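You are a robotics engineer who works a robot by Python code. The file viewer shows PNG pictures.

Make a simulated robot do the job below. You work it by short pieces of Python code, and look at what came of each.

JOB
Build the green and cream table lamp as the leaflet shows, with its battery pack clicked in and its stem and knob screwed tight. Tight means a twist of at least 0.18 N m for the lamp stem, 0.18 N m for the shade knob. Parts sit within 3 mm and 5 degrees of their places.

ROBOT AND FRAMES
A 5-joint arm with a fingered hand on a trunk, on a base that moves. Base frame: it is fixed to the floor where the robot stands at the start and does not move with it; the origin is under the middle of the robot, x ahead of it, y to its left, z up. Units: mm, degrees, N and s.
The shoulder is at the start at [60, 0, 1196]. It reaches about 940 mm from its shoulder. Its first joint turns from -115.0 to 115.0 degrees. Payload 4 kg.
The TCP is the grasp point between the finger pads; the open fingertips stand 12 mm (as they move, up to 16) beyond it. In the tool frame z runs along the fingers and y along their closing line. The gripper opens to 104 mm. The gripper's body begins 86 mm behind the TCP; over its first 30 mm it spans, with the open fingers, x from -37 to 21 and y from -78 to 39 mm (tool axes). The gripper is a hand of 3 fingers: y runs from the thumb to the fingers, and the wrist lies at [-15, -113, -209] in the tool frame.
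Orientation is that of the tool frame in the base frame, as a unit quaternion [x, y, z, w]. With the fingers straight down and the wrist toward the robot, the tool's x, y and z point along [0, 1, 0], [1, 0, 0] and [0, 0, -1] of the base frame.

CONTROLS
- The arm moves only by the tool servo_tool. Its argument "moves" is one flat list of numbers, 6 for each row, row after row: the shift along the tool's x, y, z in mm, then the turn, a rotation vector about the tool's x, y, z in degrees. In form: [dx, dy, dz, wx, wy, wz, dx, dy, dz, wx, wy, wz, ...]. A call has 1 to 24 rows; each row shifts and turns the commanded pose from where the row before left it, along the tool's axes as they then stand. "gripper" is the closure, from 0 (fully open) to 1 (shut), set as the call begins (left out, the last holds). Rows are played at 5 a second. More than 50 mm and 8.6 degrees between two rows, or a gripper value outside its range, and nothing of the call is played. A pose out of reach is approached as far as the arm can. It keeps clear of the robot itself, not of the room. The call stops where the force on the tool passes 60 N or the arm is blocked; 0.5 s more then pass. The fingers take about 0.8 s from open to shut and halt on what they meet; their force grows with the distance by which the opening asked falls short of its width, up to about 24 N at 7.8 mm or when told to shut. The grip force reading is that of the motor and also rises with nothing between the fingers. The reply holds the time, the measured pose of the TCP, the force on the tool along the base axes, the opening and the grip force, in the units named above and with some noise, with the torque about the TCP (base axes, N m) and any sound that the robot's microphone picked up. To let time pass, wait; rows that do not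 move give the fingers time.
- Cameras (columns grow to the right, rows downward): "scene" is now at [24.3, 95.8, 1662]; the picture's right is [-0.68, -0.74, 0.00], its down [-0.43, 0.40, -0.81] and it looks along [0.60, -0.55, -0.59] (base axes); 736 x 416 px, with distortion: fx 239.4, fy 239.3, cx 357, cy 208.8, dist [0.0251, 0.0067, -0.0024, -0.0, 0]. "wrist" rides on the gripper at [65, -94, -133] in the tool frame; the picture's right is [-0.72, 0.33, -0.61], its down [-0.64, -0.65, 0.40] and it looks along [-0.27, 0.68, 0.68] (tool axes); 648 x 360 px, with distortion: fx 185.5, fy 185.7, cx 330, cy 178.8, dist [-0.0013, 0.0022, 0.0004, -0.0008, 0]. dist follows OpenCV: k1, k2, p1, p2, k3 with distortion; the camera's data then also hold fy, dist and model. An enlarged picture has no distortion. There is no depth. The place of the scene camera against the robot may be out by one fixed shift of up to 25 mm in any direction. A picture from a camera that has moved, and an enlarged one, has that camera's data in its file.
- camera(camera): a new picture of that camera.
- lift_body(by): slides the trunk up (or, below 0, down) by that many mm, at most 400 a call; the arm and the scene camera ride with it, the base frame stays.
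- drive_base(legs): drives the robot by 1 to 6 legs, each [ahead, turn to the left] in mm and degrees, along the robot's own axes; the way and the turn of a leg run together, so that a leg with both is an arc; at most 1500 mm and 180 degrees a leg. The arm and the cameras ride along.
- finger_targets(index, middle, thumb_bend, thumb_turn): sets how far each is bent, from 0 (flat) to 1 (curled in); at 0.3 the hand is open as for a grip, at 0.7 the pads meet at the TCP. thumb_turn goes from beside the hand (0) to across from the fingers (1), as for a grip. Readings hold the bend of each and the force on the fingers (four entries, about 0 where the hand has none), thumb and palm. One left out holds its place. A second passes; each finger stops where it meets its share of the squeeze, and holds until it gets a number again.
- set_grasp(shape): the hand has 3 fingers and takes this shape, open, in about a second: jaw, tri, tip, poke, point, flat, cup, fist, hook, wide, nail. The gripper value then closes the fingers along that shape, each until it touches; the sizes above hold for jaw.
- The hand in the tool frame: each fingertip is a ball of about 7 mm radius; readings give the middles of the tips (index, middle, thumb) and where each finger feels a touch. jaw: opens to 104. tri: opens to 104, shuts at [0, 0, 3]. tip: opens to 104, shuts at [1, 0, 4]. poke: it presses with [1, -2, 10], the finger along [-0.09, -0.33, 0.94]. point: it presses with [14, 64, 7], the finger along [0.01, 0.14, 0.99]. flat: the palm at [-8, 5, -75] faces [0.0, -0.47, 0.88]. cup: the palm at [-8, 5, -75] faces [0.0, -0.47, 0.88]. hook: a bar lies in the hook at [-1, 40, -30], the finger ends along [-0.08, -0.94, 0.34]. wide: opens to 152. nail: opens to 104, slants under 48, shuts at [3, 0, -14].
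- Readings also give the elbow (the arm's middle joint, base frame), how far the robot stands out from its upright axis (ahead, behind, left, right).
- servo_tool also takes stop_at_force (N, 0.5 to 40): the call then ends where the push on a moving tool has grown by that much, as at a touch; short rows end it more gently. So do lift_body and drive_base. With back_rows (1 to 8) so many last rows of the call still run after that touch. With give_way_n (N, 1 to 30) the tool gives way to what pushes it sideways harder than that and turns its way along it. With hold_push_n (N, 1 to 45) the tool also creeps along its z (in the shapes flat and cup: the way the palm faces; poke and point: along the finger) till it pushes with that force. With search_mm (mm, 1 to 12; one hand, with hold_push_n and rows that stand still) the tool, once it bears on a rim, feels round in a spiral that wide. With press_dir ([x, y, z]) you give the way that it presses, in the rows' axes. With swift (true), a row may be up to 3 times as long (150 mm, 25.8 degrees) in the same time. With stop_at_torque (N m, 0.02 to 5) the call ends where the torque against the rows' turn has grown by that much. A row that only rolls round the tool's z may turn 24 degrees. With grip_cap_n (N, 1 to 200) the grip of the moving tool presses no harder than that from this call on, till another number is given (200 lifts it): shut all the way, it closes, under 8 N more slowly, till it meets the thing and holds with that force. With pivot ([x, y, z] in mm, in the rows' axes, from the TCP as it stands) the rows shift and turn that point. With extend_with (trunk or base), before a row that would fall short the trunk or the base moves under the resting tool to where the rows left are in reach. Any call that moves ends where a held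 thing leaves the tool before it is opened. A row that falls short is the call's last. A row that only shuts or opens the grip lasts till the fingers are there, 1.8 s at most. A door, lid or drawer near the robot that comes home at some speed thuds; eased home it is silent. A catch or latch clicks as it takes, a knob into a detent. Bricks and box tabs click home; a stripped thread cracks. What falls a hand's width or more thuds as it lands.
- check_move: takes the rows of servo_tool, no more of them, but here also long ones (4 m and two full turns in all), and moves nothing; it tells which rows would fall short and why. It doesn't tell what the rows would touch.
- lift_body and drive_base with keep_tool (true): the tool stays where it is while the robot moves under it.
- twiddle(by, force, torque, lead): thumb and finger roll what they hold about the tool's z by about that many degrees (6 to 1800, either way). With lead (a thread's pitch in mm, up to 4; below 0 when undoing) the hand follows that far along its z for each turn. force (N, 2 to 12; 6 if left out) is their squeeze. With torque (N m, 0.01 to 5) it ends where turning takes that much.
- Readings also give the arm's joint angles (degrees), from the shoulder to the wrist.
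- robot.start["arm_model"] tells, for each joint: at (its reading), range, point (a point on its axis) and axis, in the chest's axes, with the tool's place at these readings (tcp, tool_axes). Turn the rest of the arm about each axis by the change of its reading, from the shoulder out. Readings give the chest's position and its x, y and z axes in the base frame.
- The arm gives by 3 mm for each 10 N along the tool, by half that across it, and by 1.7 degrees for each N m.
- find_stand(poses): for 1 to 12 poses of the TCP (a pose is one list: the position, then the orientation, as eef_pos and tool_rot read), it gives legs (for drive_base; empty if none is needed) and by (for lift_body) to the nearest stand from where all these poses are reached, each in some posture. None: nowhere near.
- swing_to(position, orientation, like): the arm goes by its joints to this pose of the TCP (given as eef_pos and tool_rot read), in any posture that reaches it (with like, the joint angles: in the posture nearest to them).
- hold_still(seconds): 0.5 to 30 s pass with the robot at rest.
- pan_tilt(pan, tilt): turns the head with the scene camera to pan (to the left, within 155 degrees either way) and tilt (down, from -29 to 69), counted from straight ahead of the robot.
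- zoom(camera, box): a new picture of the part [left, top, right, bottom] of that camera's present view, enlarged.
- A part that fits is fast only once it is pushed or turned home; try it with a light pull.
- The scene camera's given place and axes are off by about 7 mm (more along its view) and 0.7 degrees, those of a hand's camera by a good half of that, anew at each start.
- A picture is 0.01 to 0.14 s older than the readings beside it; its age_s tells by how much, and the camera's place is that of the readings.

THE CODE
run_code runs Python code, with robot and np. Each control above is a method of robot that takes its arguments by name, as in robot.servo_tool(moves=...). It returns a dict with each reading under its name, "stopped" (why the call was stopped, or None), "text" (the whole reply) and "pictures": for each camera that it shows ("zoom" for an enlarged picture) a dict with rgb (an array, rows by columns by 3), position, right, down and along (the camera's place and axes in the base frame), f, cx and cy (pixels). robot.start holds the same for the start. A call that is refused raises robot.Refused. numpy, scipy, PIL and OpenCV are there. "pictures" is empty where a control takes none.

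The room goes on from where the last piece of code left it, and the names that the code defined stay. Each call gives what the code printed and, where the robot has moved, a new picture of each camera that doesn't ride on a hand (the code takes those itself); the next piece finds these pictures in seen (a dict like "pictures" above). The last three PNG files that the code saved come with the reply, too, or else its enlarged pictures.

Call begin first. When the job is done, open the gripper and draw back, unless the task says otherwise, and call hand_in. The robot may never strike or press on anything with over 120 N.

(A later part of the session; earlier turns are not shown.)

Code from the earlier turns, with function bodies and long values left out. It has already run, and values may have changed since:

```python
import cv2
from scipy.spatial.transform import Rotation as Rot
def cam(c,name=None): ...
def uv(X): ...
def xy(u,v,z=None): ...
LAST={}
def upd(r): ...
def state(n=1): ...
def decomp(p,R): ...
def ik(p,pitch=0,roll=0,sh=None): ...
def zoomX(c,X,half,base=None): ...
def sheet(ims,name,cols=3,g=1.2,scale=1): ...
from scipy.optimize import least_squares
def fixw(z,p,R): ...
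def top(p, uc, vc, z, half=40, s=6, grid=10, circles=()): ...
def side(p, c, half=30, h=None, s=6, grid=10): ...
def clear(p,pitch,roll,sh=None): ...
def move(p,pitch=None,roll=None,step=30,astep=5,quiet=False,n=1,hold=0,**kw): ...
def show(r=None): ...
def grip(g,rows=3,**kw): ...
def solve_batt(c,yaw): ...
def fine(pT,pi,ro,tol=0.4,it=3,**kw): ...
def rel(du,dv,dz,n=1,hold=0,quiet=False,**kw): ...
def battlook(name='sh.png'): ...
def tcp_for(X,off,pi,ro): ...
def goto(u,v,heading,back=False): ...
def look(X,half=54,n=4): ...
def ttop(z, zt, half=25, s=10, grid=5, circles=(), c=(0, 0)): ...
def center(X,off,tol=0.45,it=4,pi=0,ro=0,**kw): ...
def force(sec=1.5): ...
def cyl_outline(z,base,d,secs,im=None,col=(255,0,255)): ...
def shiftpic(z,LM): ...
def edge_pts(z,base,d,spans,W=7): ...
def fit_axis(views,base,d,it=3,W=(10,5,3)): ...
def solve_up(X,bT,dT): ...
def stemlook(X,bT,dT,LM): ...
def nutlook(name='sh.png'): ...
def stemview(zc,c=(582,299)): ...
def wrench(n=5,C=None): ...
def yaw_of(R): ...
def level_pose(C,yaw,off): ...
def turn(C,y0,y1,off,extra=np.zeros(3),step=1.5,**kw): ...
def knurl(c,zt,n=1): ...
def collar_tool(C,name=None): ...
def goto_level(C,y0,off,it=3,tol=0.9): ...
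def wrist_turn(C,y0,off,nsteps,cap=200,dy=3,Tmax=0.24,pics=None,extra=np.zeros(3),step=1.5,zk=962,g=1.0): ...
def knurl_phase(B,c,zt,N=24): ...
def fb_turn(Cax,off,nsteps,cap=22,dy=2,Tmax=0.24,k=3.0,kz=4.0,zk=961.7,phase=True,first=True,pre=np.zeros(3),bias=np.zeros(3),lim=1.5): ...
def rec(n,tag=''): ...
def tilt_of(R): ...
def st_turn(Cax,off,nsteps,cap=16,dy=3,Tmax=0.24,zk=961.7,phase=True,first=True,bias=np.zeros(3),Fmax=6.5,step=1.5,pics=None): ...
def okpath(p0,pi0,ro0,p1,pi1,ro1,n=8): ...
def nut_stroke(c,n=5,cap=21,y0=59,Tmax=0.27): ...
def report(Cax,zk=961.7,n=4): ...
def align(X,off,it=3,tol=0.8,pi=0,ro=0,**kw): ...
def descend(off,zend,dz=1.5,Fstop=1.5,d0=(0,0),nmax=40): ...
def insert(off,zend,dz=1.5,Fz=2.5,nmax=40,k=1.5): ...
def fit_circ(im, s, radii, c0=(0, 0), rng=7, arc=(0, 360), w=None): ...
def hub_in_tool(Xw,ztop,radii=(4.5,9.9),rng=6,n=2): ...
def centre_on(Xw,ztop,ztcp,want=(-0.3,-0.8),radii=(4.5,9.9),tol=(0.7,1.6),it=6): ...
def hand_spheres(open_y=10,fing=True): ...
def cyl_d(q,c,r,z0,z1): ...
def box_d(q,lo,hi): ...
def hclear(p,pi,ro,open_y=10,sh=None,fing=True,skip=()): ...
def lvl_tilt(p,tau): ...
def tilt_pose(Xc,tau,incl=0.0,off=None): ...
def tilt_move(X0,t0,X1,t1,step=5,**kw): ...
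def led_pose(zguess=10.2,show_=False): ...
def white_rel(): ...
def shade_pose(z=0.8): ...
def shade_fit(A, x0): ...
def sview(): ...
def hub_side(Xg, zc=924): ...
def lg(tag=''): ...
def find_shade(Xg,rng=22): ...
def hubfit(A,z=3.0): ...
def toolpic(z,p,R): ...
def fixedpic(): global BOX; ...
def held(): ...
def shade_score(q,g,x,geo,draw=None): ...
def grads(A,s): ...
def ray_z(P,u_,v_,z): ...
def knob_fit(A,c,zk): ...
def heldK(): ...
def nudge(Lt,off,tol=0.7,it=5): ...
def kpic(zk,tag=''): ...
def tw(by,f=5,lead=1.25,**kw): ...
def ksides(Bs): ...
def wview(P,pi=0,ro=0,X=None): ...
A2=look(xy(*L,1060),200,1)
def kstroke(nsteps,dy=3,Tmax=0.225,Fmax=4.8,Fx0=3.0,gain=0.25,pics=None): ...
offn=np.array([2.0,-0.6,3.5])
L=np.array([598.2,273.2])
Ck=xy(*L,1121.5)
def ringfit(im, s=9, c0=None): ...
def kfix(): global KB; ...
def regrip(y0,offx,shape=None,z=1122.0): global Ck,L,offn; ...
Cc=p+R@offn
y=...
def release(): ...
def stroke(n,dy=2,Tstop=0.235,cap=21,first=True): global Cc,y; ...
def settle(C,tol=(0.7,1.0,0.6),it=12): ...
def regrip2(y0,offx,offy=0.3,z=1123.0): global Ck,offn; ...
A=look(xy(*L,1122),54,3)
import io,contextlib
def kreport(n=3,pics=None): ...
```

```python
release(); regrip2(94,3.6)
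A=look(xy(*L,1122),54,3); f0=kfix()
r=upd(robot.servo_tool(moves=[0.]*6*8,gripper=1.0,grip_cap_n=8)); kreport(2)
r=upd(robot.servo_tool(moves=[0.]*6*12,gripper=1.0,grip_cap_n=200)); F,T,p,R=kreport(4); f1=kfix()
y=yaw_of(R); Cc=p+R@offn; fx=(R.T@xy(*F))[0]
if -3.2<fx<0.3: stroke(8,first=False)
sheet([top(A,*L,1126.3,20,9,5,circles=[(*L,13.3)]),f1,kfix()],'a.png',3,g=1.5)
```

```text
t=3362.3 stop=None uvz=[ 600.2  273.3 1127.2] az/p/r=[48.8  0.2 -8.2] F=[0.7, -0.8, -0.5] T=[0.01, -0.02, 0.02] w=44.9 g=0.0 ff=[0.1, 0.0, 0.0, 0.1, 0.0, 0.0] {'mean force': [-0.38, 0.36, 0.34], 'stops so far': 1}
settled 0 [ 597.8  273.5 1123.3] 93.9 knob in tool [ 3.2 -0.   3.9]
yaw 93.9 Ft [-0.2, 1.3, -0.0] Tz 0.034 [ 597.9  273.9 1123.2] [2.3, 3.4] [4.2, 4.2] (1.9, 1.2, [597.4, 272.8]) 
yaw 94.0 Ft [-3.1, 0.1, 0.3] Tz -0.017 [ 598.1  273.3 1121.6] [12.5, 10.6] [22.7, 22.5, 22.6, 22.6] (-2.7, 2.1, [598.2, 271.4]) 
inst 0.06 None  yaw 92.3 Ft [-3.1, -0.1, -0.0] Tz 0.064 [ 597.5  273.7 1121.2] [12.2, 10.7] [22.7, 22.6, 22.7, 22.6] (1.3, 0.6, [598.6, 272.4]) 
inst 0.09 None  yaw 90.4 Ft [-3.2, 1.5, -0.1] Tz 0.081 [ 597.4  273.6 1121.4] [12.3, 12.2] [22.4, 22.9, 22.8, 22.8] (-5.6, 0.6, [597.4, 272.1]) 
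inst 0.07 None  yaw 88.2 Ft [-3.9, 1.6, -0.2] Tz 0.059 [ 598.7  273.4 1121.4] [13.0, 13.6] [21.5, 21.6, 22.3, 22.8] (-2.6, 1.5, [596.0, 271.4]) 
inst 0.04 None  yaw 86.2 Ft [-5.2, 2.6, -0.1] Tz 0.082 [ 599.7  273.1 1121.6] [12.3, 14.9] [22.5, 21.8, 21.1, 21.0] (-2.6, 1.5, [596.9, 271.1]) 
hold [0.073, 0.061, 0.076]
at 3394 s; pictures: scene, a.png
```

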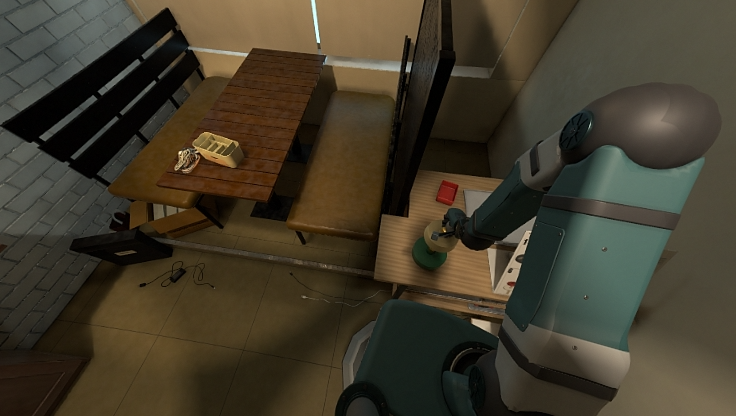

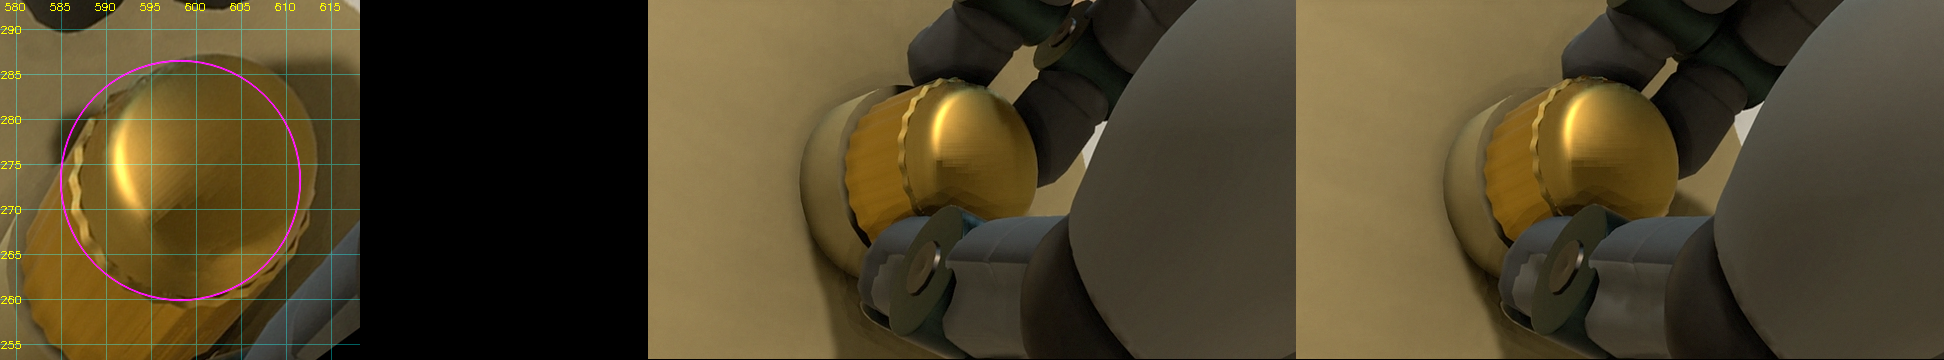

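```python
def grip_centred(y0,offx,tries=4,cap=200):
    global Cc,y
    for k in range(tries):
        release(); regrip2(y0,offx)
        r=upd(robot.servo_tool(moves=[0.]*6*14,gripper=1.0,grip_cap_n=cap)); F,T,p,R=kreport(3)
        fx=(R.T@xy(*F))[0]; y=yaw_of(R); Cc=p+R@offn
        if abs(fx+0.3)<1.5 and abs(F[1])<2.5 and LAST['finger forces'][4]>17: return offx,True
        offx+=float(np.clip((fx+0.3)*0.2,-0.7,0.7))
    return offx,False
def fast(d,step=1.0,**kw):
    global y
    r=turn(Cc,y,y-d,offn,step=step,**kw); R=Rot.from_quat(r['tool_rot']).as_matrix(); y-=d
    print('fast: yaw %.1f'%yaw_of(R),'T',r['torque'][2],'Ft',(R.T@np.array(r['wrist_force'])).round(1),r['finger forces'],r['stopped'],r.get('heard',''),r['time']); return r
def quick(n=6):
    out=[]
    for _ in range(n):
        r=upd(robot.hold_still(seconds=0.5)); out.append(r['torque'][2])
    print('T',out); return out
ox,ok=grip_centred(95,3.0)
if ok:
    r=fast(10); 
    if np.linalg.norm(r['wrist_force'][:2])<4.5 and r['torque'][2]<0.26: r=fast(5)
    quick(4); kreport(2)
sheet([kfix()],'a.png',1,g=1.5)
```

```text
t=3398.4 stop=None uvz=[ 601.1  272.9 1126.3] az/p/r=[48.3 -0.1 -1.6] F=[-0.3, -0.3, 0.3] T=[0.05, 0.0, 0.01] w=43.4 g=0.1 ff=[0.0, 0.1, 0.0, 0.0, 0.1, 0.0] {'mean force': [0.78, -0.26, 0.02], 'stops so far': 1}
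settled 7 [ 598.5  273.5 1123.4] 95.0 knob in tool [3.4 0.1 3.8]
yaw 95.0 Ft [-1.8, -0.1, 0.0] Tz -0.013 [ 598.6  273.5 1123.4] [9.4, 7.7] [16.4, 16.4, 16.3] (-4.5, 2.0, [598.6, 271.0]) 
t=3425.9 stop=None uvz=[ 600.2  272.9 1128.8] az/p/r=[ 49.3   0.7 -11.7] F=[0.1, -0.5, -0.4] T=[-0.01, -0.02, 0.03] w=43.3 g=0.0 ff=[0.0, 0.0, 0.0, 0.0, 0.0, 0.0] {'mean force': [0.4, 0.14, 0.23], 'stops so far': 1}
settled 1 [ 598.1  273.8 1123. ] 95.0 knob in tool [ 2.6 -0.4  3.5]
yaw 95.1 Ft [-0.1, -0.9, -0.2] Tz 0.028 [ 598.2  273.5 1124.3] [11.5, 10.3] [22.6, 22.5, 22.6] (-3.9, 1.4, [598.9, 271.7]) 
fast: yaw 85.3 T 0.08 Ft [3.2 1.6 0.5] [13.4, 13.5, 0.0, 0.0, 22.1, 0.0] None  3440.3
fast: yaw 80.3 T 0.07 Ft [-1.7  1.2 -0.4] [12.6, 13.9, 0.0, 0.0, 22.0, 0.1] None  3441.7
T [0.1, 0.1, 0.12, 0.12]
yaw 80.3 Ft [-2.3, 0.1, -0.2] Tz 0.118 [ 596.7  274.5 1123.7] [12.6, 14.9] [23.9, 23.1] (-0.6, 2.1, [596.4, 271.8])
at 3445 s; pictures: scene, a.png
```

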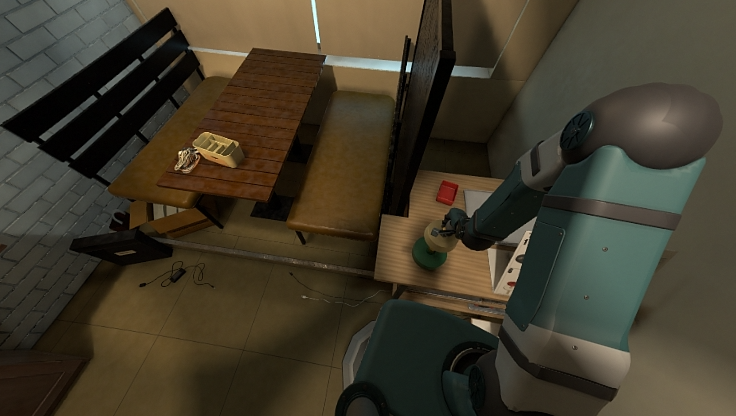

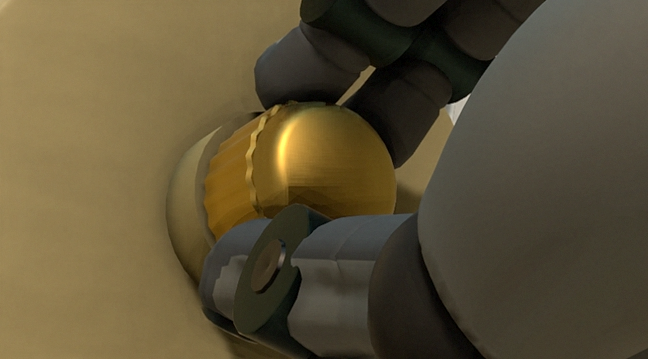

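```python
print([k for k in LAST.keys()])
ox,ok=grip_centred(96,2.8)
if ok:
    r=upd(robot.servo_tool(moves=[0.]*6*8,hold_push_n=14)); show(r); F,T,p,R=kreport(2); f1=kfix()
    y=yaw_of(R); Cc=p+R@offn
    r=fast(8,hold_push_n=14); quick(2)
    if np.linalg.norm(r['wrist_force'][:2])<7 and r['torque'][2]<0.25: r=fast(5,hold_push_n=14); quick(4)
    kreport(2)
    sheet([f1,kfix()],'a.png',2,g=1.5)
```

```text
['stopped', 'text', 'time', 'eef_pos', 'tool_rot', 'wrist_force', 'mean force', 'torque', 'width', 'grip_force', 'shape', 'bend', 'finger forces', 'fingertips', 'touch', 'joint angles', 'elbow', 'trunk travel left (down, up)', 'robot x, y, heading', 'stands out', 'chest position', 'chest axes', 'head pan, tilt', 'stops so far']
t=3447.7 stop=None uvz=[ 599.5  273.7 1127. ] az/p/r=[47.9 -0.1  5.2] F=[0.5, 0.3, 0.4] T=[0.03, -0.02, 0.0] w=42.7 g=0.0 ff=[0.0, 0.0, 0.0, 0.1, 0.1, 0.0] {'mean force': [0.29, -0.23, -0.05], 'stops so far': 1}
settled 0 [ 598.4  272.7 1122.8] 96.8 knob in tool [2.9 0.8 3.3]
yaw 96.8 Ft [-2.1, 1.5, -0.1] Tz 0.068 [ 598.1  272.8 1122.7] [13.7, 12.6] [23.1, 23.0, 23.2] (-5.7, 1.6, [597.9, 270.3]) 
t=3462.2 stop=None uvz=[ 600.7  272.2 1126.6] az/p/r=[ 49.3   0.9 -13.7] F=[-1.4, 0.3, -0.2] T=[0.01, 0.0, -0.03] w=44.9 g=0.0 ff=[0.0, 0.0, 0.0, 0.1, 0.1, 0.1] {'mean force': [0.62, 0.21, 0.62], 'stops so far': 1}
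settled 3 [ 598.3  273.7 1122.4] 95.8 knob in tool [ 2.5 -0.2  2.9]
yaw 96.0 Ft [-1.0, -1.8, 0.2] Tz 0.085 [ 597.1  273.1 1122.4] [9.6, 10.5] [22.3, 22.3, 22.4] (-6.0, 2.1, [597.9, 270.7]) 
t=3479.7 stop=None uvz=[ 598.4  274.1 1124.2] az/p/r=[ 49.6   0.9 -12.3] F=[-1.5, -2.1, 12.7] T=[-0.05, 0.01, 0.09] w=17.8 g=23.9 ff=[10.8, 12.3, 0.0, 0.1, 24.0, 0.0] {'mean force': [-0.62, -2.03, 11.95], 'touch': [[6.1, 8.8, 2.7], [-9.4, 8.4, 3.2], [-1.3, -16.2, 1.9]], 'stops so far': 1}
yaw 95.8 Ft [-2.1, -2.3, -13.1] Tz 0.119 [ 596.4  274.2 1120.4] [10.8, 12.4] [24.1, 23.9] (-6.3, 2.1, [597.0, 271.4]) 
fast: yaw 88.6 T 0.16 Ft [ -3.9  -1.5 -15. ] [11.7, 15.5, 0.0, 0.1, 25.5, 0.1] None  3482.7
T [0.13, 0.17]
fast: yaw 83.4 T 0.17 Ft [ -0.5  -0.  -16.3] [9.2, 22.8, 0.1, 0.0, 23.0, 0.1] None  3485.2
T [0.13, 0.09, 0.06, 0.01]
yaw 83.1 Ft [5.4, -1.6, -14.8] Tz 0.036 [ 596.5  275.2 1118.8] [8.2, 22.7] [25.0, 25.0] (5.9, 1.7, [598.6, 271.4])
at 3488 s; pictures: scene, a.png
```

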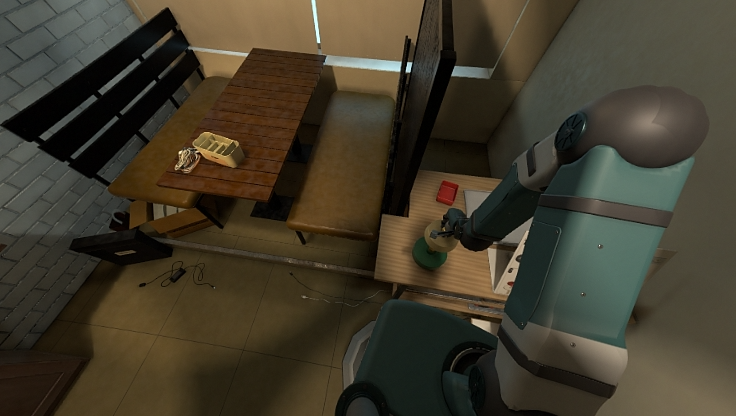

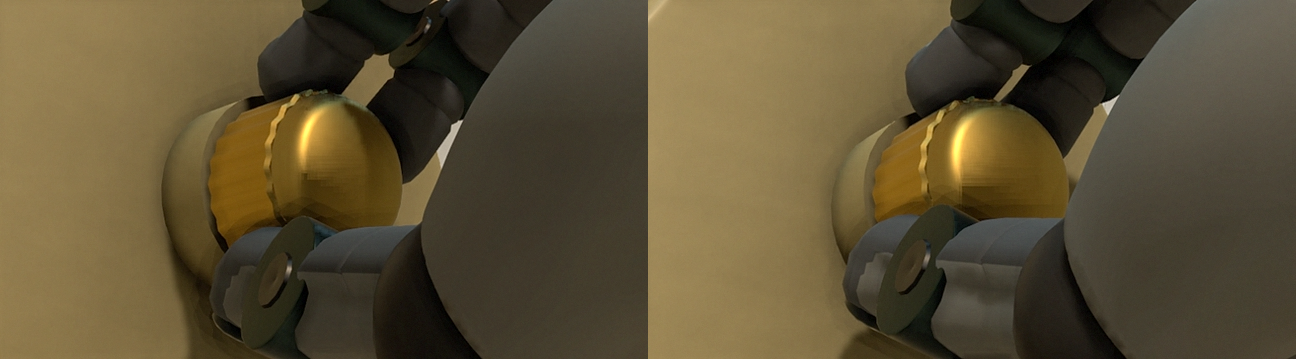

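```python
r=upd(robot.servo_tool(moves=[0,0,-1.5,0,0,0]*3)); kreport(1)
release()
r=rel(0,0,45,n=6,stop_at_force=4)
A=look(xy(*L,1122),54,3)
Z=zoomX('scene',xy(*L,1000),62)
sheet([top(A,*L,1126.3,20,9,5,circles=[(*L,13.3)]),A,Z],'a.png',2,g=1.3)
```

```text
yaw 83.0 Ft [6.7, -0.6, -5.3] Tz -0.037 [ 596.9  274.2 1120.9] [7.3, 19.7] [21.5] (6.4, 1.5, [600.1, 271.9]) 
t=3494.0 stop=None uvz=[ 598.9  273.8 1124.1] az/p/r=[48.2  0.3  2.2] F=[-0.1, -0.3, -0.7] T=[-0.02, 0.0, -0.01] w=43.8 g=0.0 ff=[0.1, 0.0, 0.0, 0.0, 0.0, 0.1] {'mean force': [-0.89, 0.48, 0.13], 'stops so far': 1}
t=3496.7 stop=None uvz=[ 598.7  274.6 1166. ] az/p/r=[48.2  0.3  2.2] F=[-0.6, 0.7, -0.5] T=[-0.01, 0.01, 0.02] w=43.8 g=0.1 ff=[0.0, 0.1, 0.0, 0.0, 0.0, 0.0] {'stops so far': 1}
at 3498 s; pictures: scene, a.png
```

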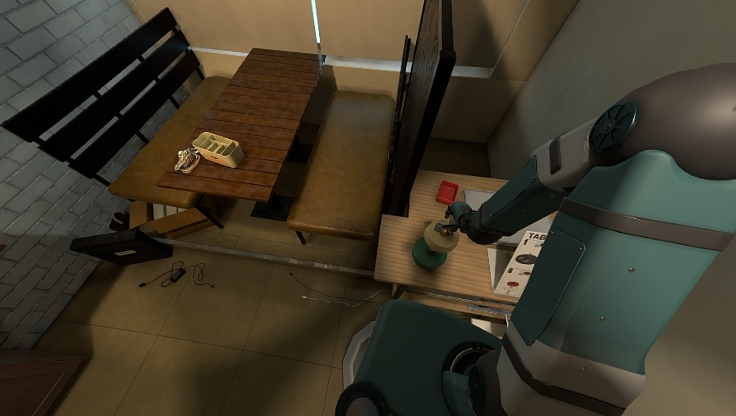

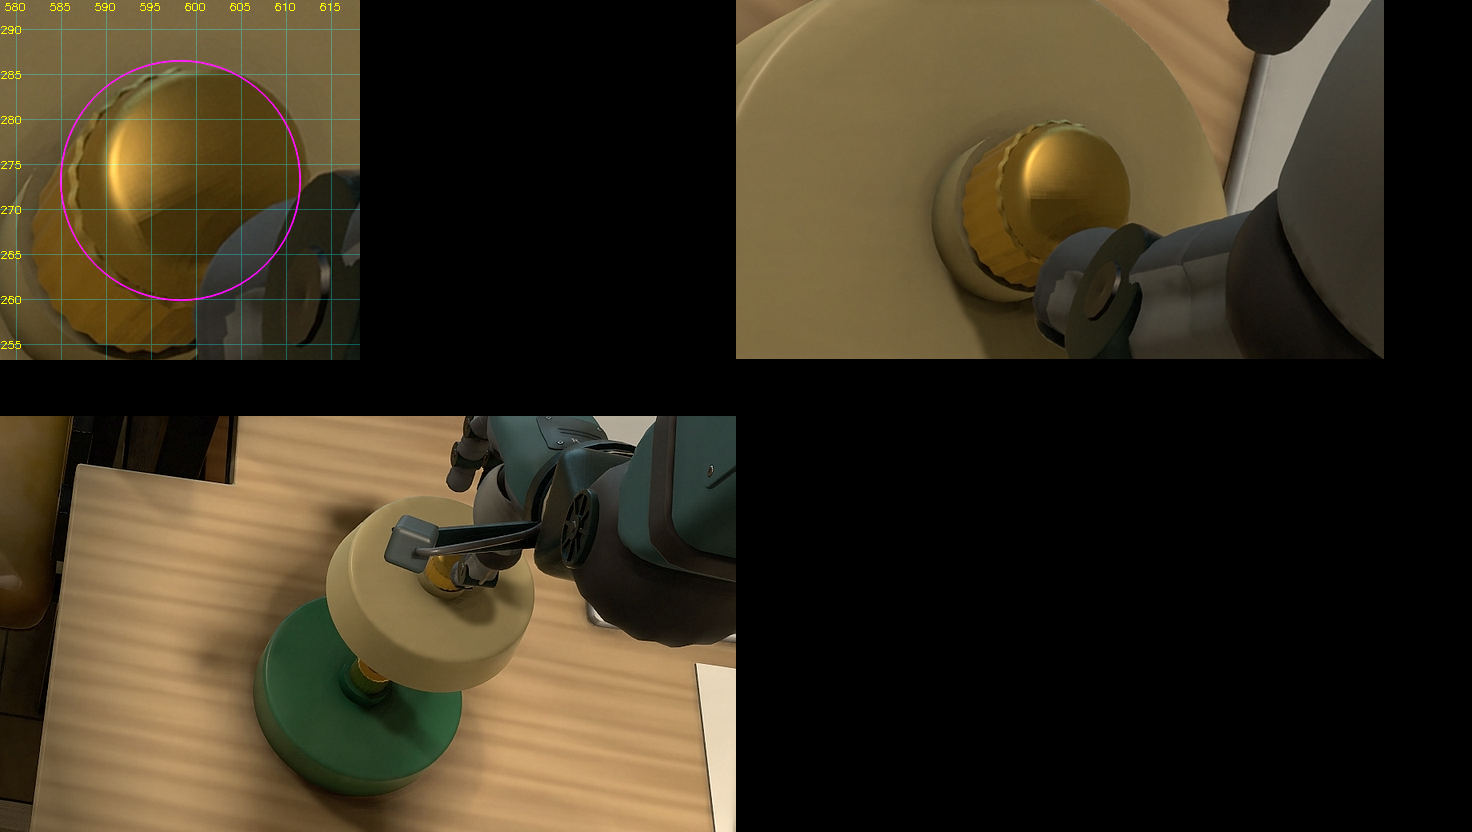

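```python
def nutpic(n=3):
    Zs=[zoomX('scene',xy(*L,958),20) for _ in range(n)]; Z=dict(Zs[0]); Z['rgb']=np.mean([z['rgb'] for z in Zs],0).astype(np.uint8); return Z
N0=nutpic()
sheet([N0],'a.png',1,g=1.6)
print(A2['rgb'].shape)
sheet([top(A2,*L,961.7,18,10,5),side(A2,xy(*L,953),18,18,10,5)],'b.png',2,g=1.8)
```

```text
(359, 648, 3)
at 3498 s; pictures: a.png, b.png
```

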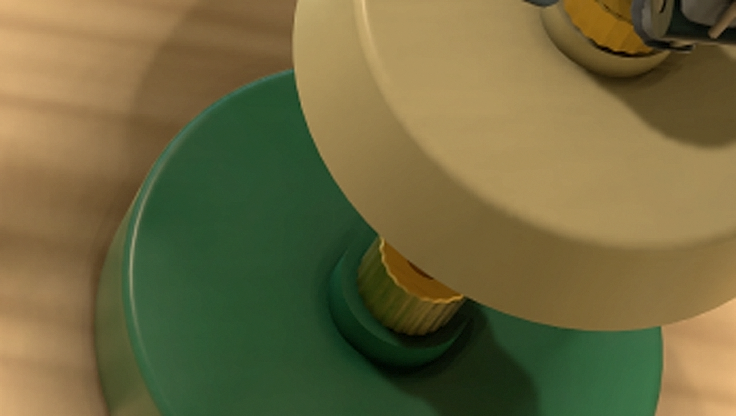

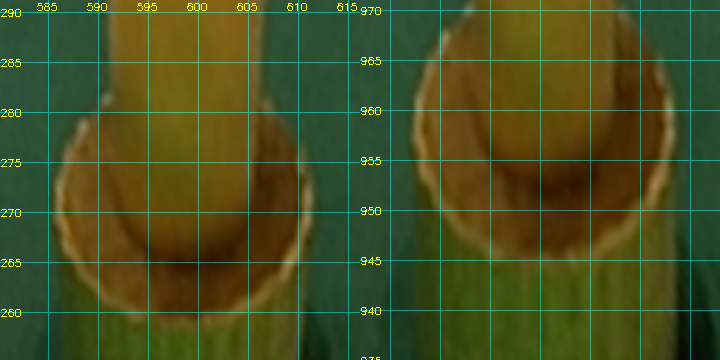

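```python
def nut_phase(Z,c0=None,s=10):
    c0=NUTC if c0 is None else c0
    im=top(Z,*c0,961.7,20,s,0).astype(np.float32); g=cv2.GaussianBlur(im[...,0],(0,0),1.5); cc=np.array([200.,200.])
    th=np.radians(np.arange(ARC[0],ARC[1],0.5)); rr=np.arange(95,160,0.25)
    for it in range(5):
        X_=(cc[0]+rr[None]*np.cos(th[:,None])).astype(np.float32); Y_=(cc[1]-rr[None]*np.sin(th[:,None])).astype(np.float32)
        pr=cv2.remap(g,X_,Y_,cv2.INTER_CUBIC); dr=pr[:,:-16]-pr[:,16:]; re=rr[8:-8][np.argmax(dr,1)]
        Am=np.c_[np.cos(th),np.sin(th),np.cos(24*th),np.sin(24*th)]
        sol=least_squares(lambda x:128+Am@x-re,[0,0,0,0],loss='cauchy',f_scale=1.5).x; cc+=[sol[0],-sol[1]]
    return round(float(np.degrees(np.arctan2(sol[3],sol[2]))/24),1),round(float(np.hypot(sol[2],sol[3])),1),(np.array(c0)+[(cc[0]-200)/s,-(cc[1]-200)/s]).round(1).tolist()
NUTC=ray_z(N0,425,255,961.7)[:2]; print(NUTC,uv(np.array(N0['position'])))
ARC=(170,320)
print([nut_phase(nutpic(1)) for _ in range(3)])
NUTC=np.array(nut_phase(N0)[2]); print(nut_phase(N0))
sheet([top(N0,*NUTC,961.7,20,10,5,circles=[(*NUTC,12.8)])],'a.png',1,g=1.6)
offn=np.array([2.8,0.3,3.5]); Ck=xy(*L,1123.2); pT,RT=level_pose(Ck,98,offn); _,pi_,ro_=decomp(pT,RT)
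move(pT+[0,0,25],pi_,ro_,step=6,astep=3,quiet=True); move(pT+[0,0,1],pi_,ro_,step=4,stop_at_force=3,quiet=True)
regrip2(98,2.8,z=1123.2)
r=upd(robot.servo_tool(moves=[0.]*6*16,gripper=1.0,grip_cap_n=200)); F,T,p,R=kreport(5); F,T,p,R=kreport(5); print(nut_phase(nutpic(2)))
```

```text
[611.5 260.9] [ 364.4 -132.5 1888.2]
[(2.8, 1.7, [613.0, 261.4]), (2.8, 1.6, [613.0, 261.4]), (2.8, 1.7, [613.0, 261.4])]
(2.9, 1.7, [613.0, 261.4])
settled 11 [ 596.4  272.8 1122. ] 98.4 knob in tool [0.8 0.4 2.6]
yaw 98.4 Ft [1.2, -1.2, -0.1] Tz 0.015 [ 596.3  272.5 1121.8] [6.8, 8.6] [15.5, 15.4, 15.6, 15.4, 15.5] (6.8, 1.7, [597.2, 270.8]) 
yaw 98.4 Ft [1.0, -1.5, -0.1] Tz 0.015 [ 596.4  272.5 1121.8] [6.9, 8.6] [15.4, 15.4, 15.4, 15.4, 15.5] (6.6, 1.7, [597.3, 270.8]) 
(2.8, 1.6, [613.0, 261.5])
at 3539 s; pictures: scene, a.png
```

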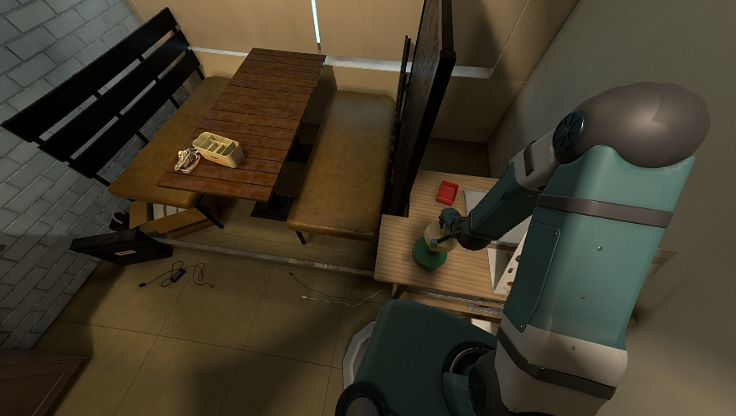

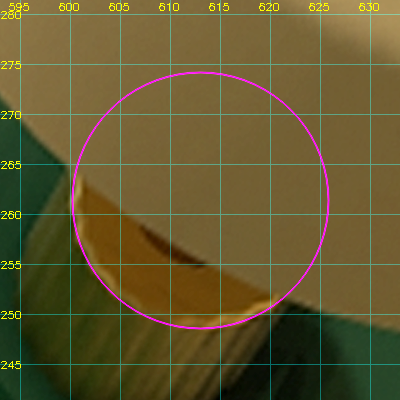

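```python
def good_grip(y0,offx,z=1123.3,tries=6,cap=23,relt=4.7):
    global Cc,y
    for k in range(tries):
        with contextlib.redirect_stdout(io.StringIO()):
            release(); regrip2(y0,offx,z=z)
        r=upd(robot.servo_tool(moves=[0.]*6*14,gripper=1.0,grip_cap_n=cap)); F,T,p,R=kreport(3)
        ph=knurl_phase(fixw(zoomX('wrist',xy(*L,1124),54),p,R),tuple(L),1126.3)
        Ft=R.T@xy(*F); y=yaw_of(R); Cc=p+R@offn; relp=(y-ph[0]-relt+7.5)%15-7.5; zz=uv(Cc)[2]
        print('   try',k,'offx %.1f'%offx,'rel err %.1f'%relp,'z %.1f'%zz)
        if abs(Ft[0]+0.8)<1.3 and abs(Ft[1])<2.0 and LAST['finger forces'][4]>19.5 and abs(relp)<1.8 and zz>1121.8: return offx,y0,True
        offx+=float(np.clip((Ft[0]+0.8)*0.2,-0.6,0.6))
        if abs(relp)>1.2 and ph[1]>1.2: y0-=relp*0.8
    return offx,y0,False
def steps(n,dy=2,Tstop=0.235,ns=3):
    global y
    for i in range(n):
        r=turn(Cc,y,y-dy,offn,step=1.0); y-=dy
        print('inst',r['torque'][2],r['stopped'],end=' ')
        F,T,p,R=kreport(ns); print('      nut',nut_phase(nutpic(1)))
        if np.linalg.norm(F[:2])>4.0 or T[2]>Tstop or r['stopped'] or y<72: break
ox,y0,ok=good_grip(101,2.8)
if ok: steps(13)
sheet([kfix()],'a.png',1,g=1.5)
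```

```text
yaw 101.2 Ft [-0.6, 1.3, -0.0] Tz 0.017 [ 598.5  272.9 1123.3] [8.9, 8.1] [14.1, 14.1, 15.7] (-7.3, 1.9, [598.1, 270.2]) 
   try 0 offx 2.8 rel err -0.1 z 1123.3
yaw 101.2 Ft [-1.1, -0.6, 0.5] Tz 0.019 [ 597.5  273.4 1122.7] [10.3, 9.4] [20.6, 20.9, 20.9] (5.9, 1.8, [597.5, 269.5]) 
   try 1 offx 2.8 rel err -0.2 z 1122.7
inst -0.02 None yaw 99.0 Ft [-2.6, -1.1, 0.0] Tz 0.053 [ 597.1  274.1 1122.7] [10.8, 8.9] [21.6, 21.6, 21.3] (6.8, 1.6, [597.5, 270.3]) 
      nut (2.9, 1.7, [613.0, 261.4])
inst 0.1 None yaw 97.1 Ft [-2.1, -0.8, -0.1] Tz 0.095 [ 596.7  275.2 1122.8] [11.9, 9.9] [21.7, 21.6, 21.8] (6.5, 1.7, [597.5, 271.5]) 
      nut (3.1, 1.9, [613.0, 261.5])
inst 0.19 None yaw 95.5 Ft [-2.8, -0.8, 0.2] Tz 0.168 [ 595.9  274.1 1122.5] [14.9, 11.9] [23.0, 22.9, 23.0] (6.2, 1.4, [596.8, 270.0]) 
      nut (2.9, 1.7, [612.9, 261.4])
inst 0.2 None yaw 93.3 Ft [-3.1, 0.3, 0.2] Tz 0.201 [ 595.9  274.  1122.6] [14.6, 12.3] [22.6, 22.5, 22.2] (4.6, 2.1, [597.3, 270.0]) 
      nut (2.5, 1.6, [613.0, 261.4])
inst 0.22 None yaw 91.5 Ft [-4.1, 0.4, 0.2] Tz 0.219 [ 597.1  275.3 1122.3] [12.7, 12.0] [22.4, 22.2, 22.2] (3.6, 2.1, [597.6, 271.2]) 
      nut (2.0, 1.6, [612.9, 261.3])
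at 3577 s; pictures: scene, a.png
```

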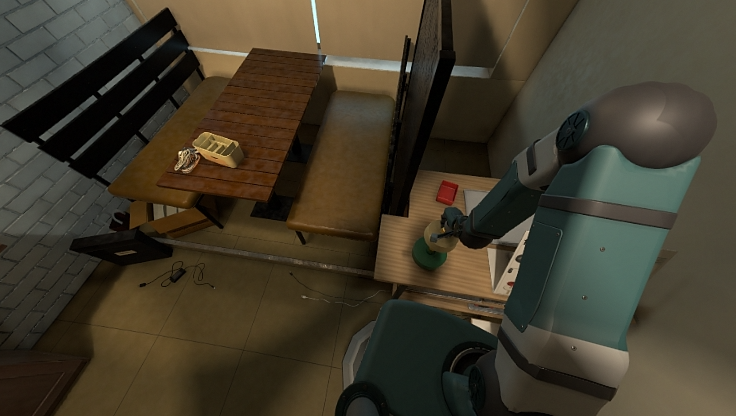

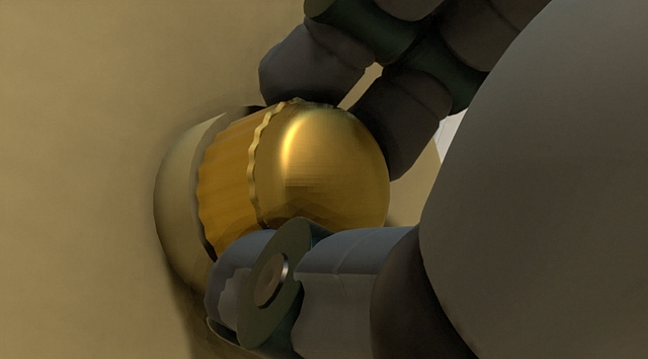

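```python
print('hold',[round(float(wrench(4,Ck)[1][2]),3) for _ in range(2)])
for i in range(5):
    p,R=state(1); xh=np.cross(R[:,1],[0,0,-1.]); fx=xy(*force(0.5))@xh
    b=xh*(-0.4 if fx<-2.5 else 0)
    r=turn(Cc,y,y-1.5,offn,extra=b,step=0.75); Cc=Cc+b; y-=1.5
    print('inst',r['torque'][2],r['stopped'],[k for k in r if k not in LAST or 'heard' in k or 'sound' in k],end=' ')
    F,T,p,R=kreport(5); print('      nut',nut_phase(nutpic(1)))
    if np.linalg.norm(F[:2])>4.8 or T[2]>0.24 or T[2]<0.17: break
print('hold',[round(float(wrench(4,Ck)[1][2]),3) for _ in range(3)]); kreport(2); print(nut_phase(nutpic(1)))
```

```text
hold [0.207, 0.141]
inst 0.17 None ['pictures'] yaw 90.0 Ft [-2.3, -1.1, 0.1] Tz 0.160 [ 597.3  274.5 1122.6] [11.0, 10.4] [21.4, 21.6, 21.4, 21.4, 21.3] (0.3, 1.7, [597.2, 270.5]) 
      nut (1.4, 1.6, [612.9, 261.1])
hold [0.136, 0.135, 0.121]
yaw 89.9 Ft [-0.8, -1.5, 0.0] Tz 0.082 [ 597.4  274.3 1122.6] [11.3, 9.1] [22.0, 22.0] (-1.0, 1.5, [597.3, 270.5]) 
(1.0, 1.7, [612.8, 261.1])
at 3592 s; pictures: scene, 5823_zoom.png, 5839_zoom.png, 5841_zoom.png
```

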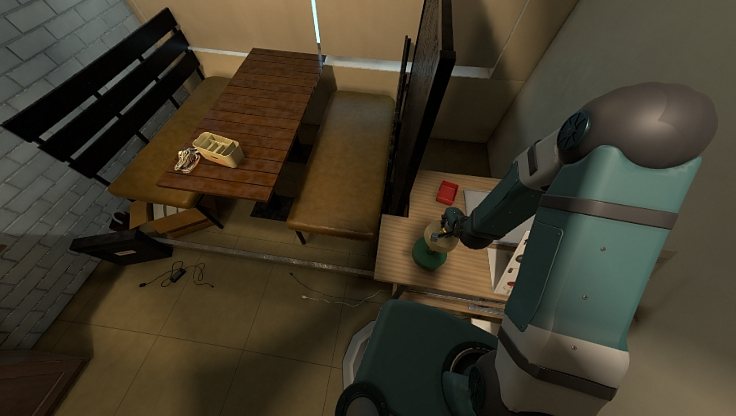

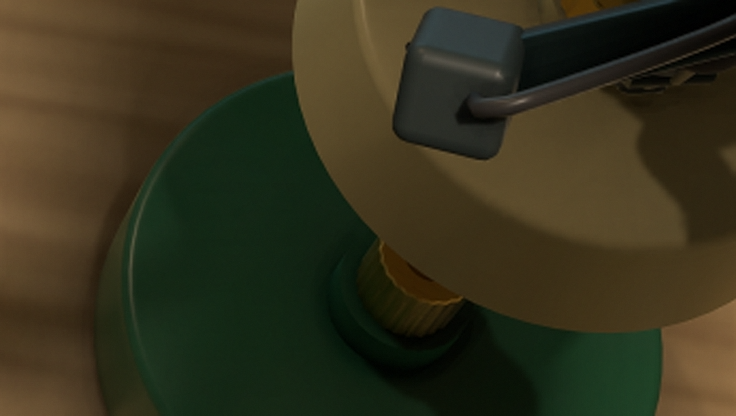

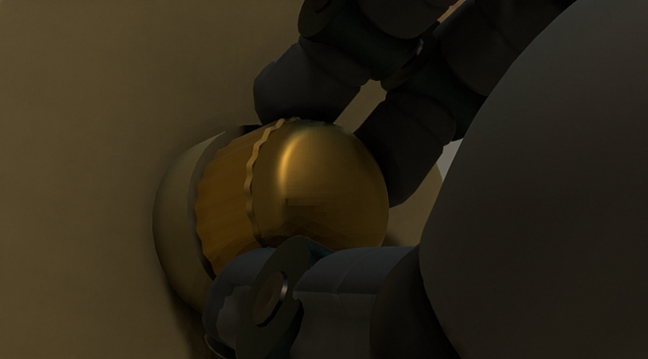

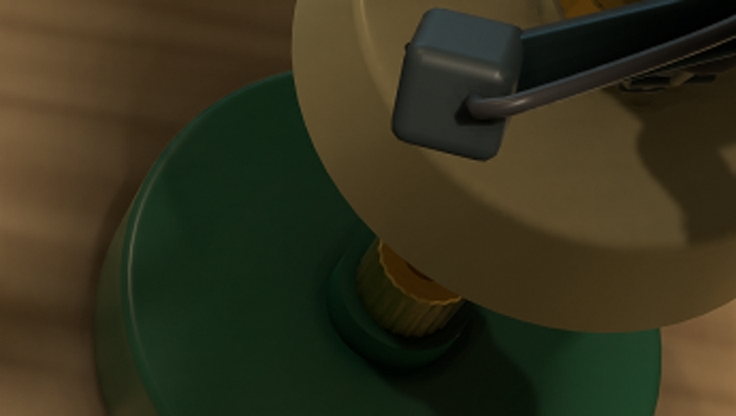

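```python
def steps2(n,dy=2,Tstop=0.25,ns=2,yend=73):
    global y,Cc
    F,T,p,R=wrench(1,Ck); out=[]
    for i in range(n):
        xh=np.cross(R[:,1],[0,0,-1.]); fx=xy(*F)@xh; b=xh*(-0.3 if fx<-2.8 else 0)
        r=turn(Cc,y,y-dy,offn,extra=b,step=1.0); y-=dy; Cc=Cc+b
        print('t',r['time'],'inst',r['torque'][2],r['stopped'],[l for l in r['text'].split('\n') if 'heard' in l or 'sound' in l or 'crack' in l],end=' ')
        F,T,p,R=kreport(ns); out.append(T[2])
        if np.linalg.norm(F[:2])>4.8 or T[2]>Tstop or r['stopped'] or y<yend: break
    print('nut',nut_phase(nutpic(1))); return out
o=steps2(9)
print('hold',[round(float(wrench(3,Ck)[1][2]),3) for _ in range(3)]); kreport(2); print(nut_phase(nutpic(1)))
sheet([kfix()],'a.png',1,g=1.5)
```

```text
t 3593.8 inst 0.15 None [] yaw 88.0 Ft [-2.9, -1.0, 0.1] Tz 0.151 [ 597.   274.3 1122.8] [10.5, 10.3] [21.8, 21.8] (-1.7, 1.7, [597.4, 270.6]) 
t 3595.6 inst 0.18 None [] yaw 85.6 Ft [-0.3, -1.5, -0.0] Tz 0.157 [ 597.2  274.4 1122.7] [11.2, 10.4] [22.3, 22.1] (-2.3, 2.0, [597.4, 270.7]) 
t 3597.2 inst 0.19 None [] yaw 83.9 Ft [-1.1, -1.2, -0.1] Tz 0.126 [ 598.1  274.2 1123.8] [11.0, 9.3] [21.3, 21.6] (-0.7, 2.2, [598.2, 271.0]) 
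t 3598.9 inst 0.16 None [] yaw 82.0 Ft [-3.4, 0.4, 0.1] Tz 0.243 [ 597.4  274.4 1124. ] [15.1, 11.9] [22.7, 22.6] (-3.6, 2.4, [598.3, 271.2]) 
t 3600.6 inst 0.27 None [] yaw 79.8 Ft [-3.7, -0.1, -0.4] Tz 0.257 [ 597.3  274.4 1124.1] [13.8, 11.0] [23.0, 22.4] (-5.1, 2.4, [598.1, 271.3]) 
nut (0.5, 1.8, [612.6, 261.1])
hold [0.247, 0.23, 0.227]
yaw 79.8 Ft [-3.9, -0.1, -0.3] Tz 0.212 [ 597.8  274.4 1124.2] [13.7, 10.3] [21.9, 22.0] (7.3, 2.2, [598.0, 271.5]) 
(-0.0, 1.7, [612.6, 261.1])
at 3607 s; pictures: scene, a.png
```

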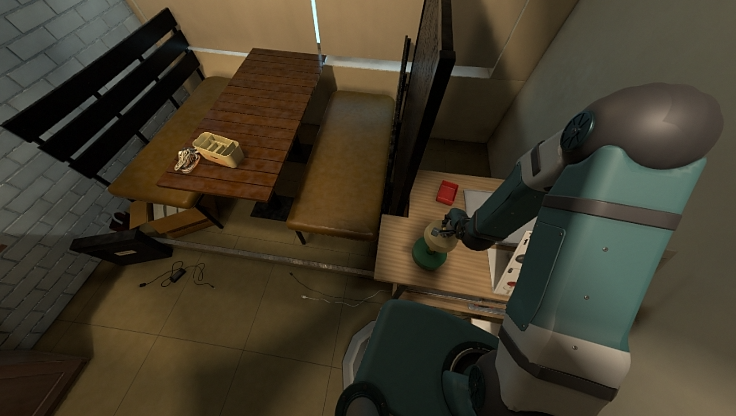

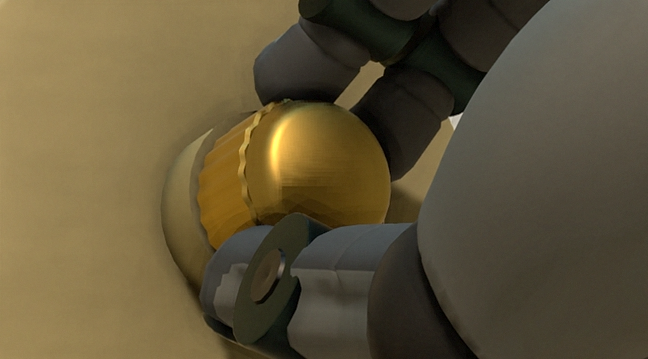

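```python
r=turn(Cc,y,y+3,offn,step=1.0); kreport(1)
r=upd(robot.servo_tool(moves=[0.]*6*4,gripper=1.0,grip_cap_n=10))
release(); print(force(0.5))
r=rel(0,0,45,n=6,stop_at_force=4)
A=look(xy(*L,1122),54,3)
r=move(xy(735,215,1175),0,0,step=15,astep=4,quiet=True)
r=move(xy(735,215,1100),0,0,step=12,stop_at_force=5,quiet=True)
r=move(xy(705,180,1060),17,0,step=10,astep=4,stop_at_force=5)
W=cam('wrist'); K1=look(xy(*L,1115),54,3); K2=look(xy(*L,950),100,2); K3=look(xy(*L,1085),130,1)
sheet([W,K1,K2,K3],'b.png',2,g=1.3)
sheet([side(K1,xy(*L,1117),25,22,9,5),top(A,*L,1126.3,20,9,5,circles=[(*L,13.3)])],'a.png',2,g=1.3)
```

```text
yaw 82.8 Ft [-3.8, -0.5, 0.0] Tz 0.166 [ 597.9  274.3 1123.9] [13.4, 10.1] [20.9] (-7.2, 2.2, [597.8, 271.2]) 
t=3612.6 stop=None uvz=[ 600.9  273.8 1127.5] az/p/r=[47.9 -0.2  2.3] F=[0.4, 0.4, 0.5] T=[-0.01, 0.02, 0.01] w=43.6 g=0.1 ff=[0.1, 0.1, 0.0, 0.0, 0.0, 0.1] {'mean force': [0.33, 0.05, 0.07], 'stops so far': 1}
[0.2 0.4 0.1]
t=3615.9 stop=None uvz=[ 600.9  274.3 1171.9] az/p/r=[47.9 -0.2  2.3] F=[-0.4, 0.0, 0.1] T=[-0.05, -0.02, -0.01] w=43.6 g=0.1 ff=[0.0, 0.0, 0.0, 0.0, 0.1, 0.0] {'stops so far': 1}
t=3627.7 stop=None uvz=[ 705.1  180.3 1060.5] az/p/r=[29.3 16.8  0.3] F=[1.3, 0.0, 0.4] T=[-0.02, -0.02, 0.0] w=43.8 g=0.1 ff=[0.0, 0.1, 0.0, 0.0, 0.0, 0.0] {'stops so far': 1}
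at 3631 s; pictures: scene, b.png, a.png
```

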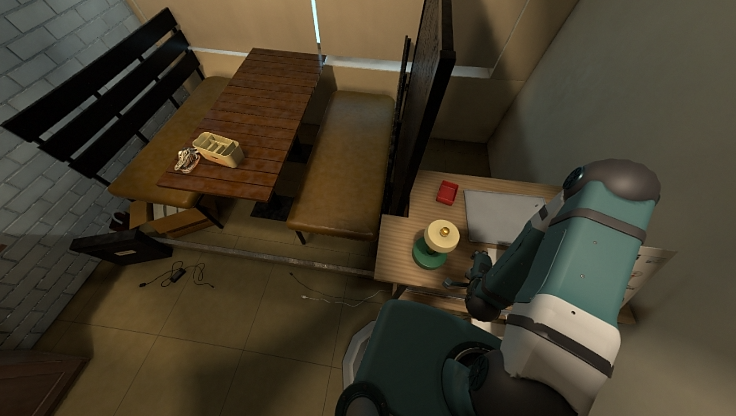

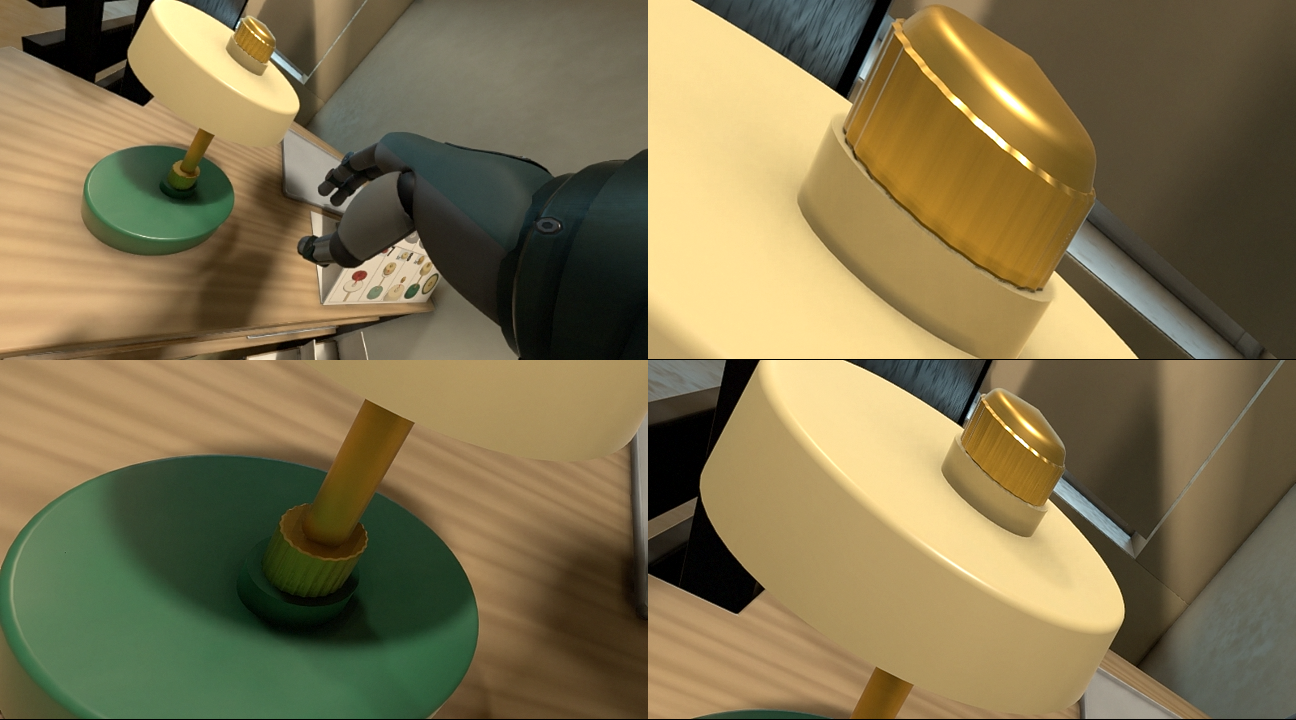

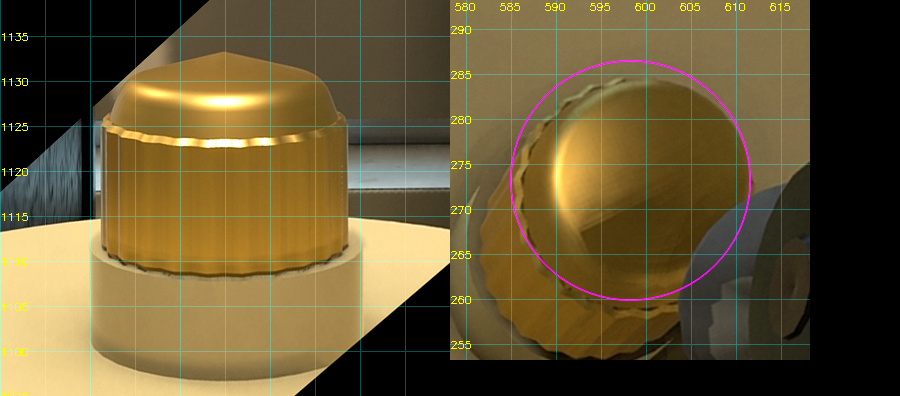

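```python
r=move(xy(735,215,1100),0,0,step=10,astep=4,stop_at_force=5,quiet=True)
r=move(xy(745,240,1180),0,0,step=15,quiet=True)
print(clear(xy(790,370,1290),0,0),ik(xy(790,370,1290))['q'])
r=move(xy(790,370,1290),0,0,step=20)
r=upd(robot.set_grasp(shape='jaw')); grip(0.0,4,grip_cap_n=200)
upd(robot.hold_still(seconds=3))
W=cam('wrist'); Z=zoomX('scene',xy(720,380,950),130)
sheet([W,Z],'a.png',2,g=1.3)
print(nut_phase(nutpic(1)))
```

```text
148.51893088534123 [ 27.3 113.1   2.6]
t=3639.6 stop=None uvz=[ 790.7  371.6 1289.1] az/p/r=[29.4 -0.4  0.2] F=[-0.5, 0.1, -0.1] T=[0.05, 0.02, 0.03] w=43.8 g=0.0 ff=[0.0, 0.0, 0.0, 0.0, 0.0, 0.1] {'stops so far': 1}
t=3641.4 stop=None uvz=[ 790.4  371.  1288.8] az/p/r=[29.4 -0.3  0.1] F=[0.3, 0.2, 0.1] T=[-0.01, 0.02, 0.02] w=97.6 g=0.0 ff=[0.0, 0.0, 0.0, 0.1, 0.0, 0.1] {'mean force': [0.28, 0.07, -0.05], 'stops so far': 1}
(-0.3, 1.8, [612.5, 261.2])
at 3646 s; pictures: scene, a.png
```

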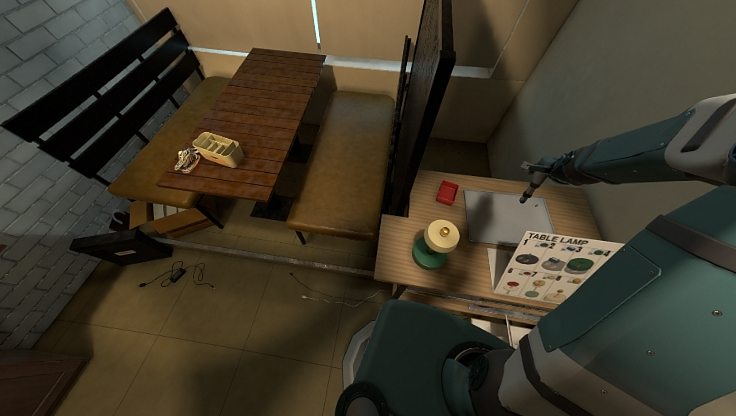

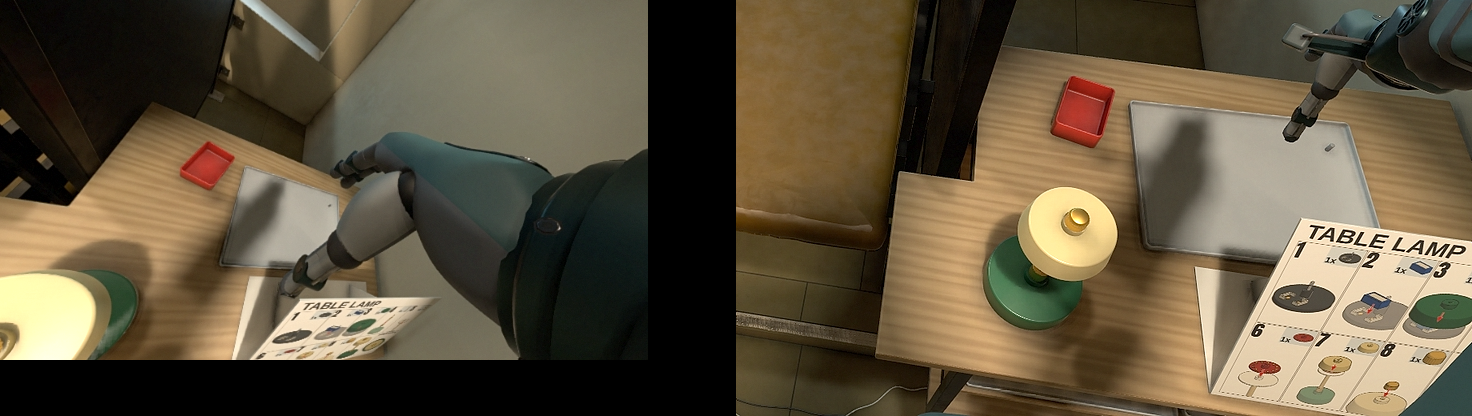

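Request:
hand_in()

```text
Handed in.
```

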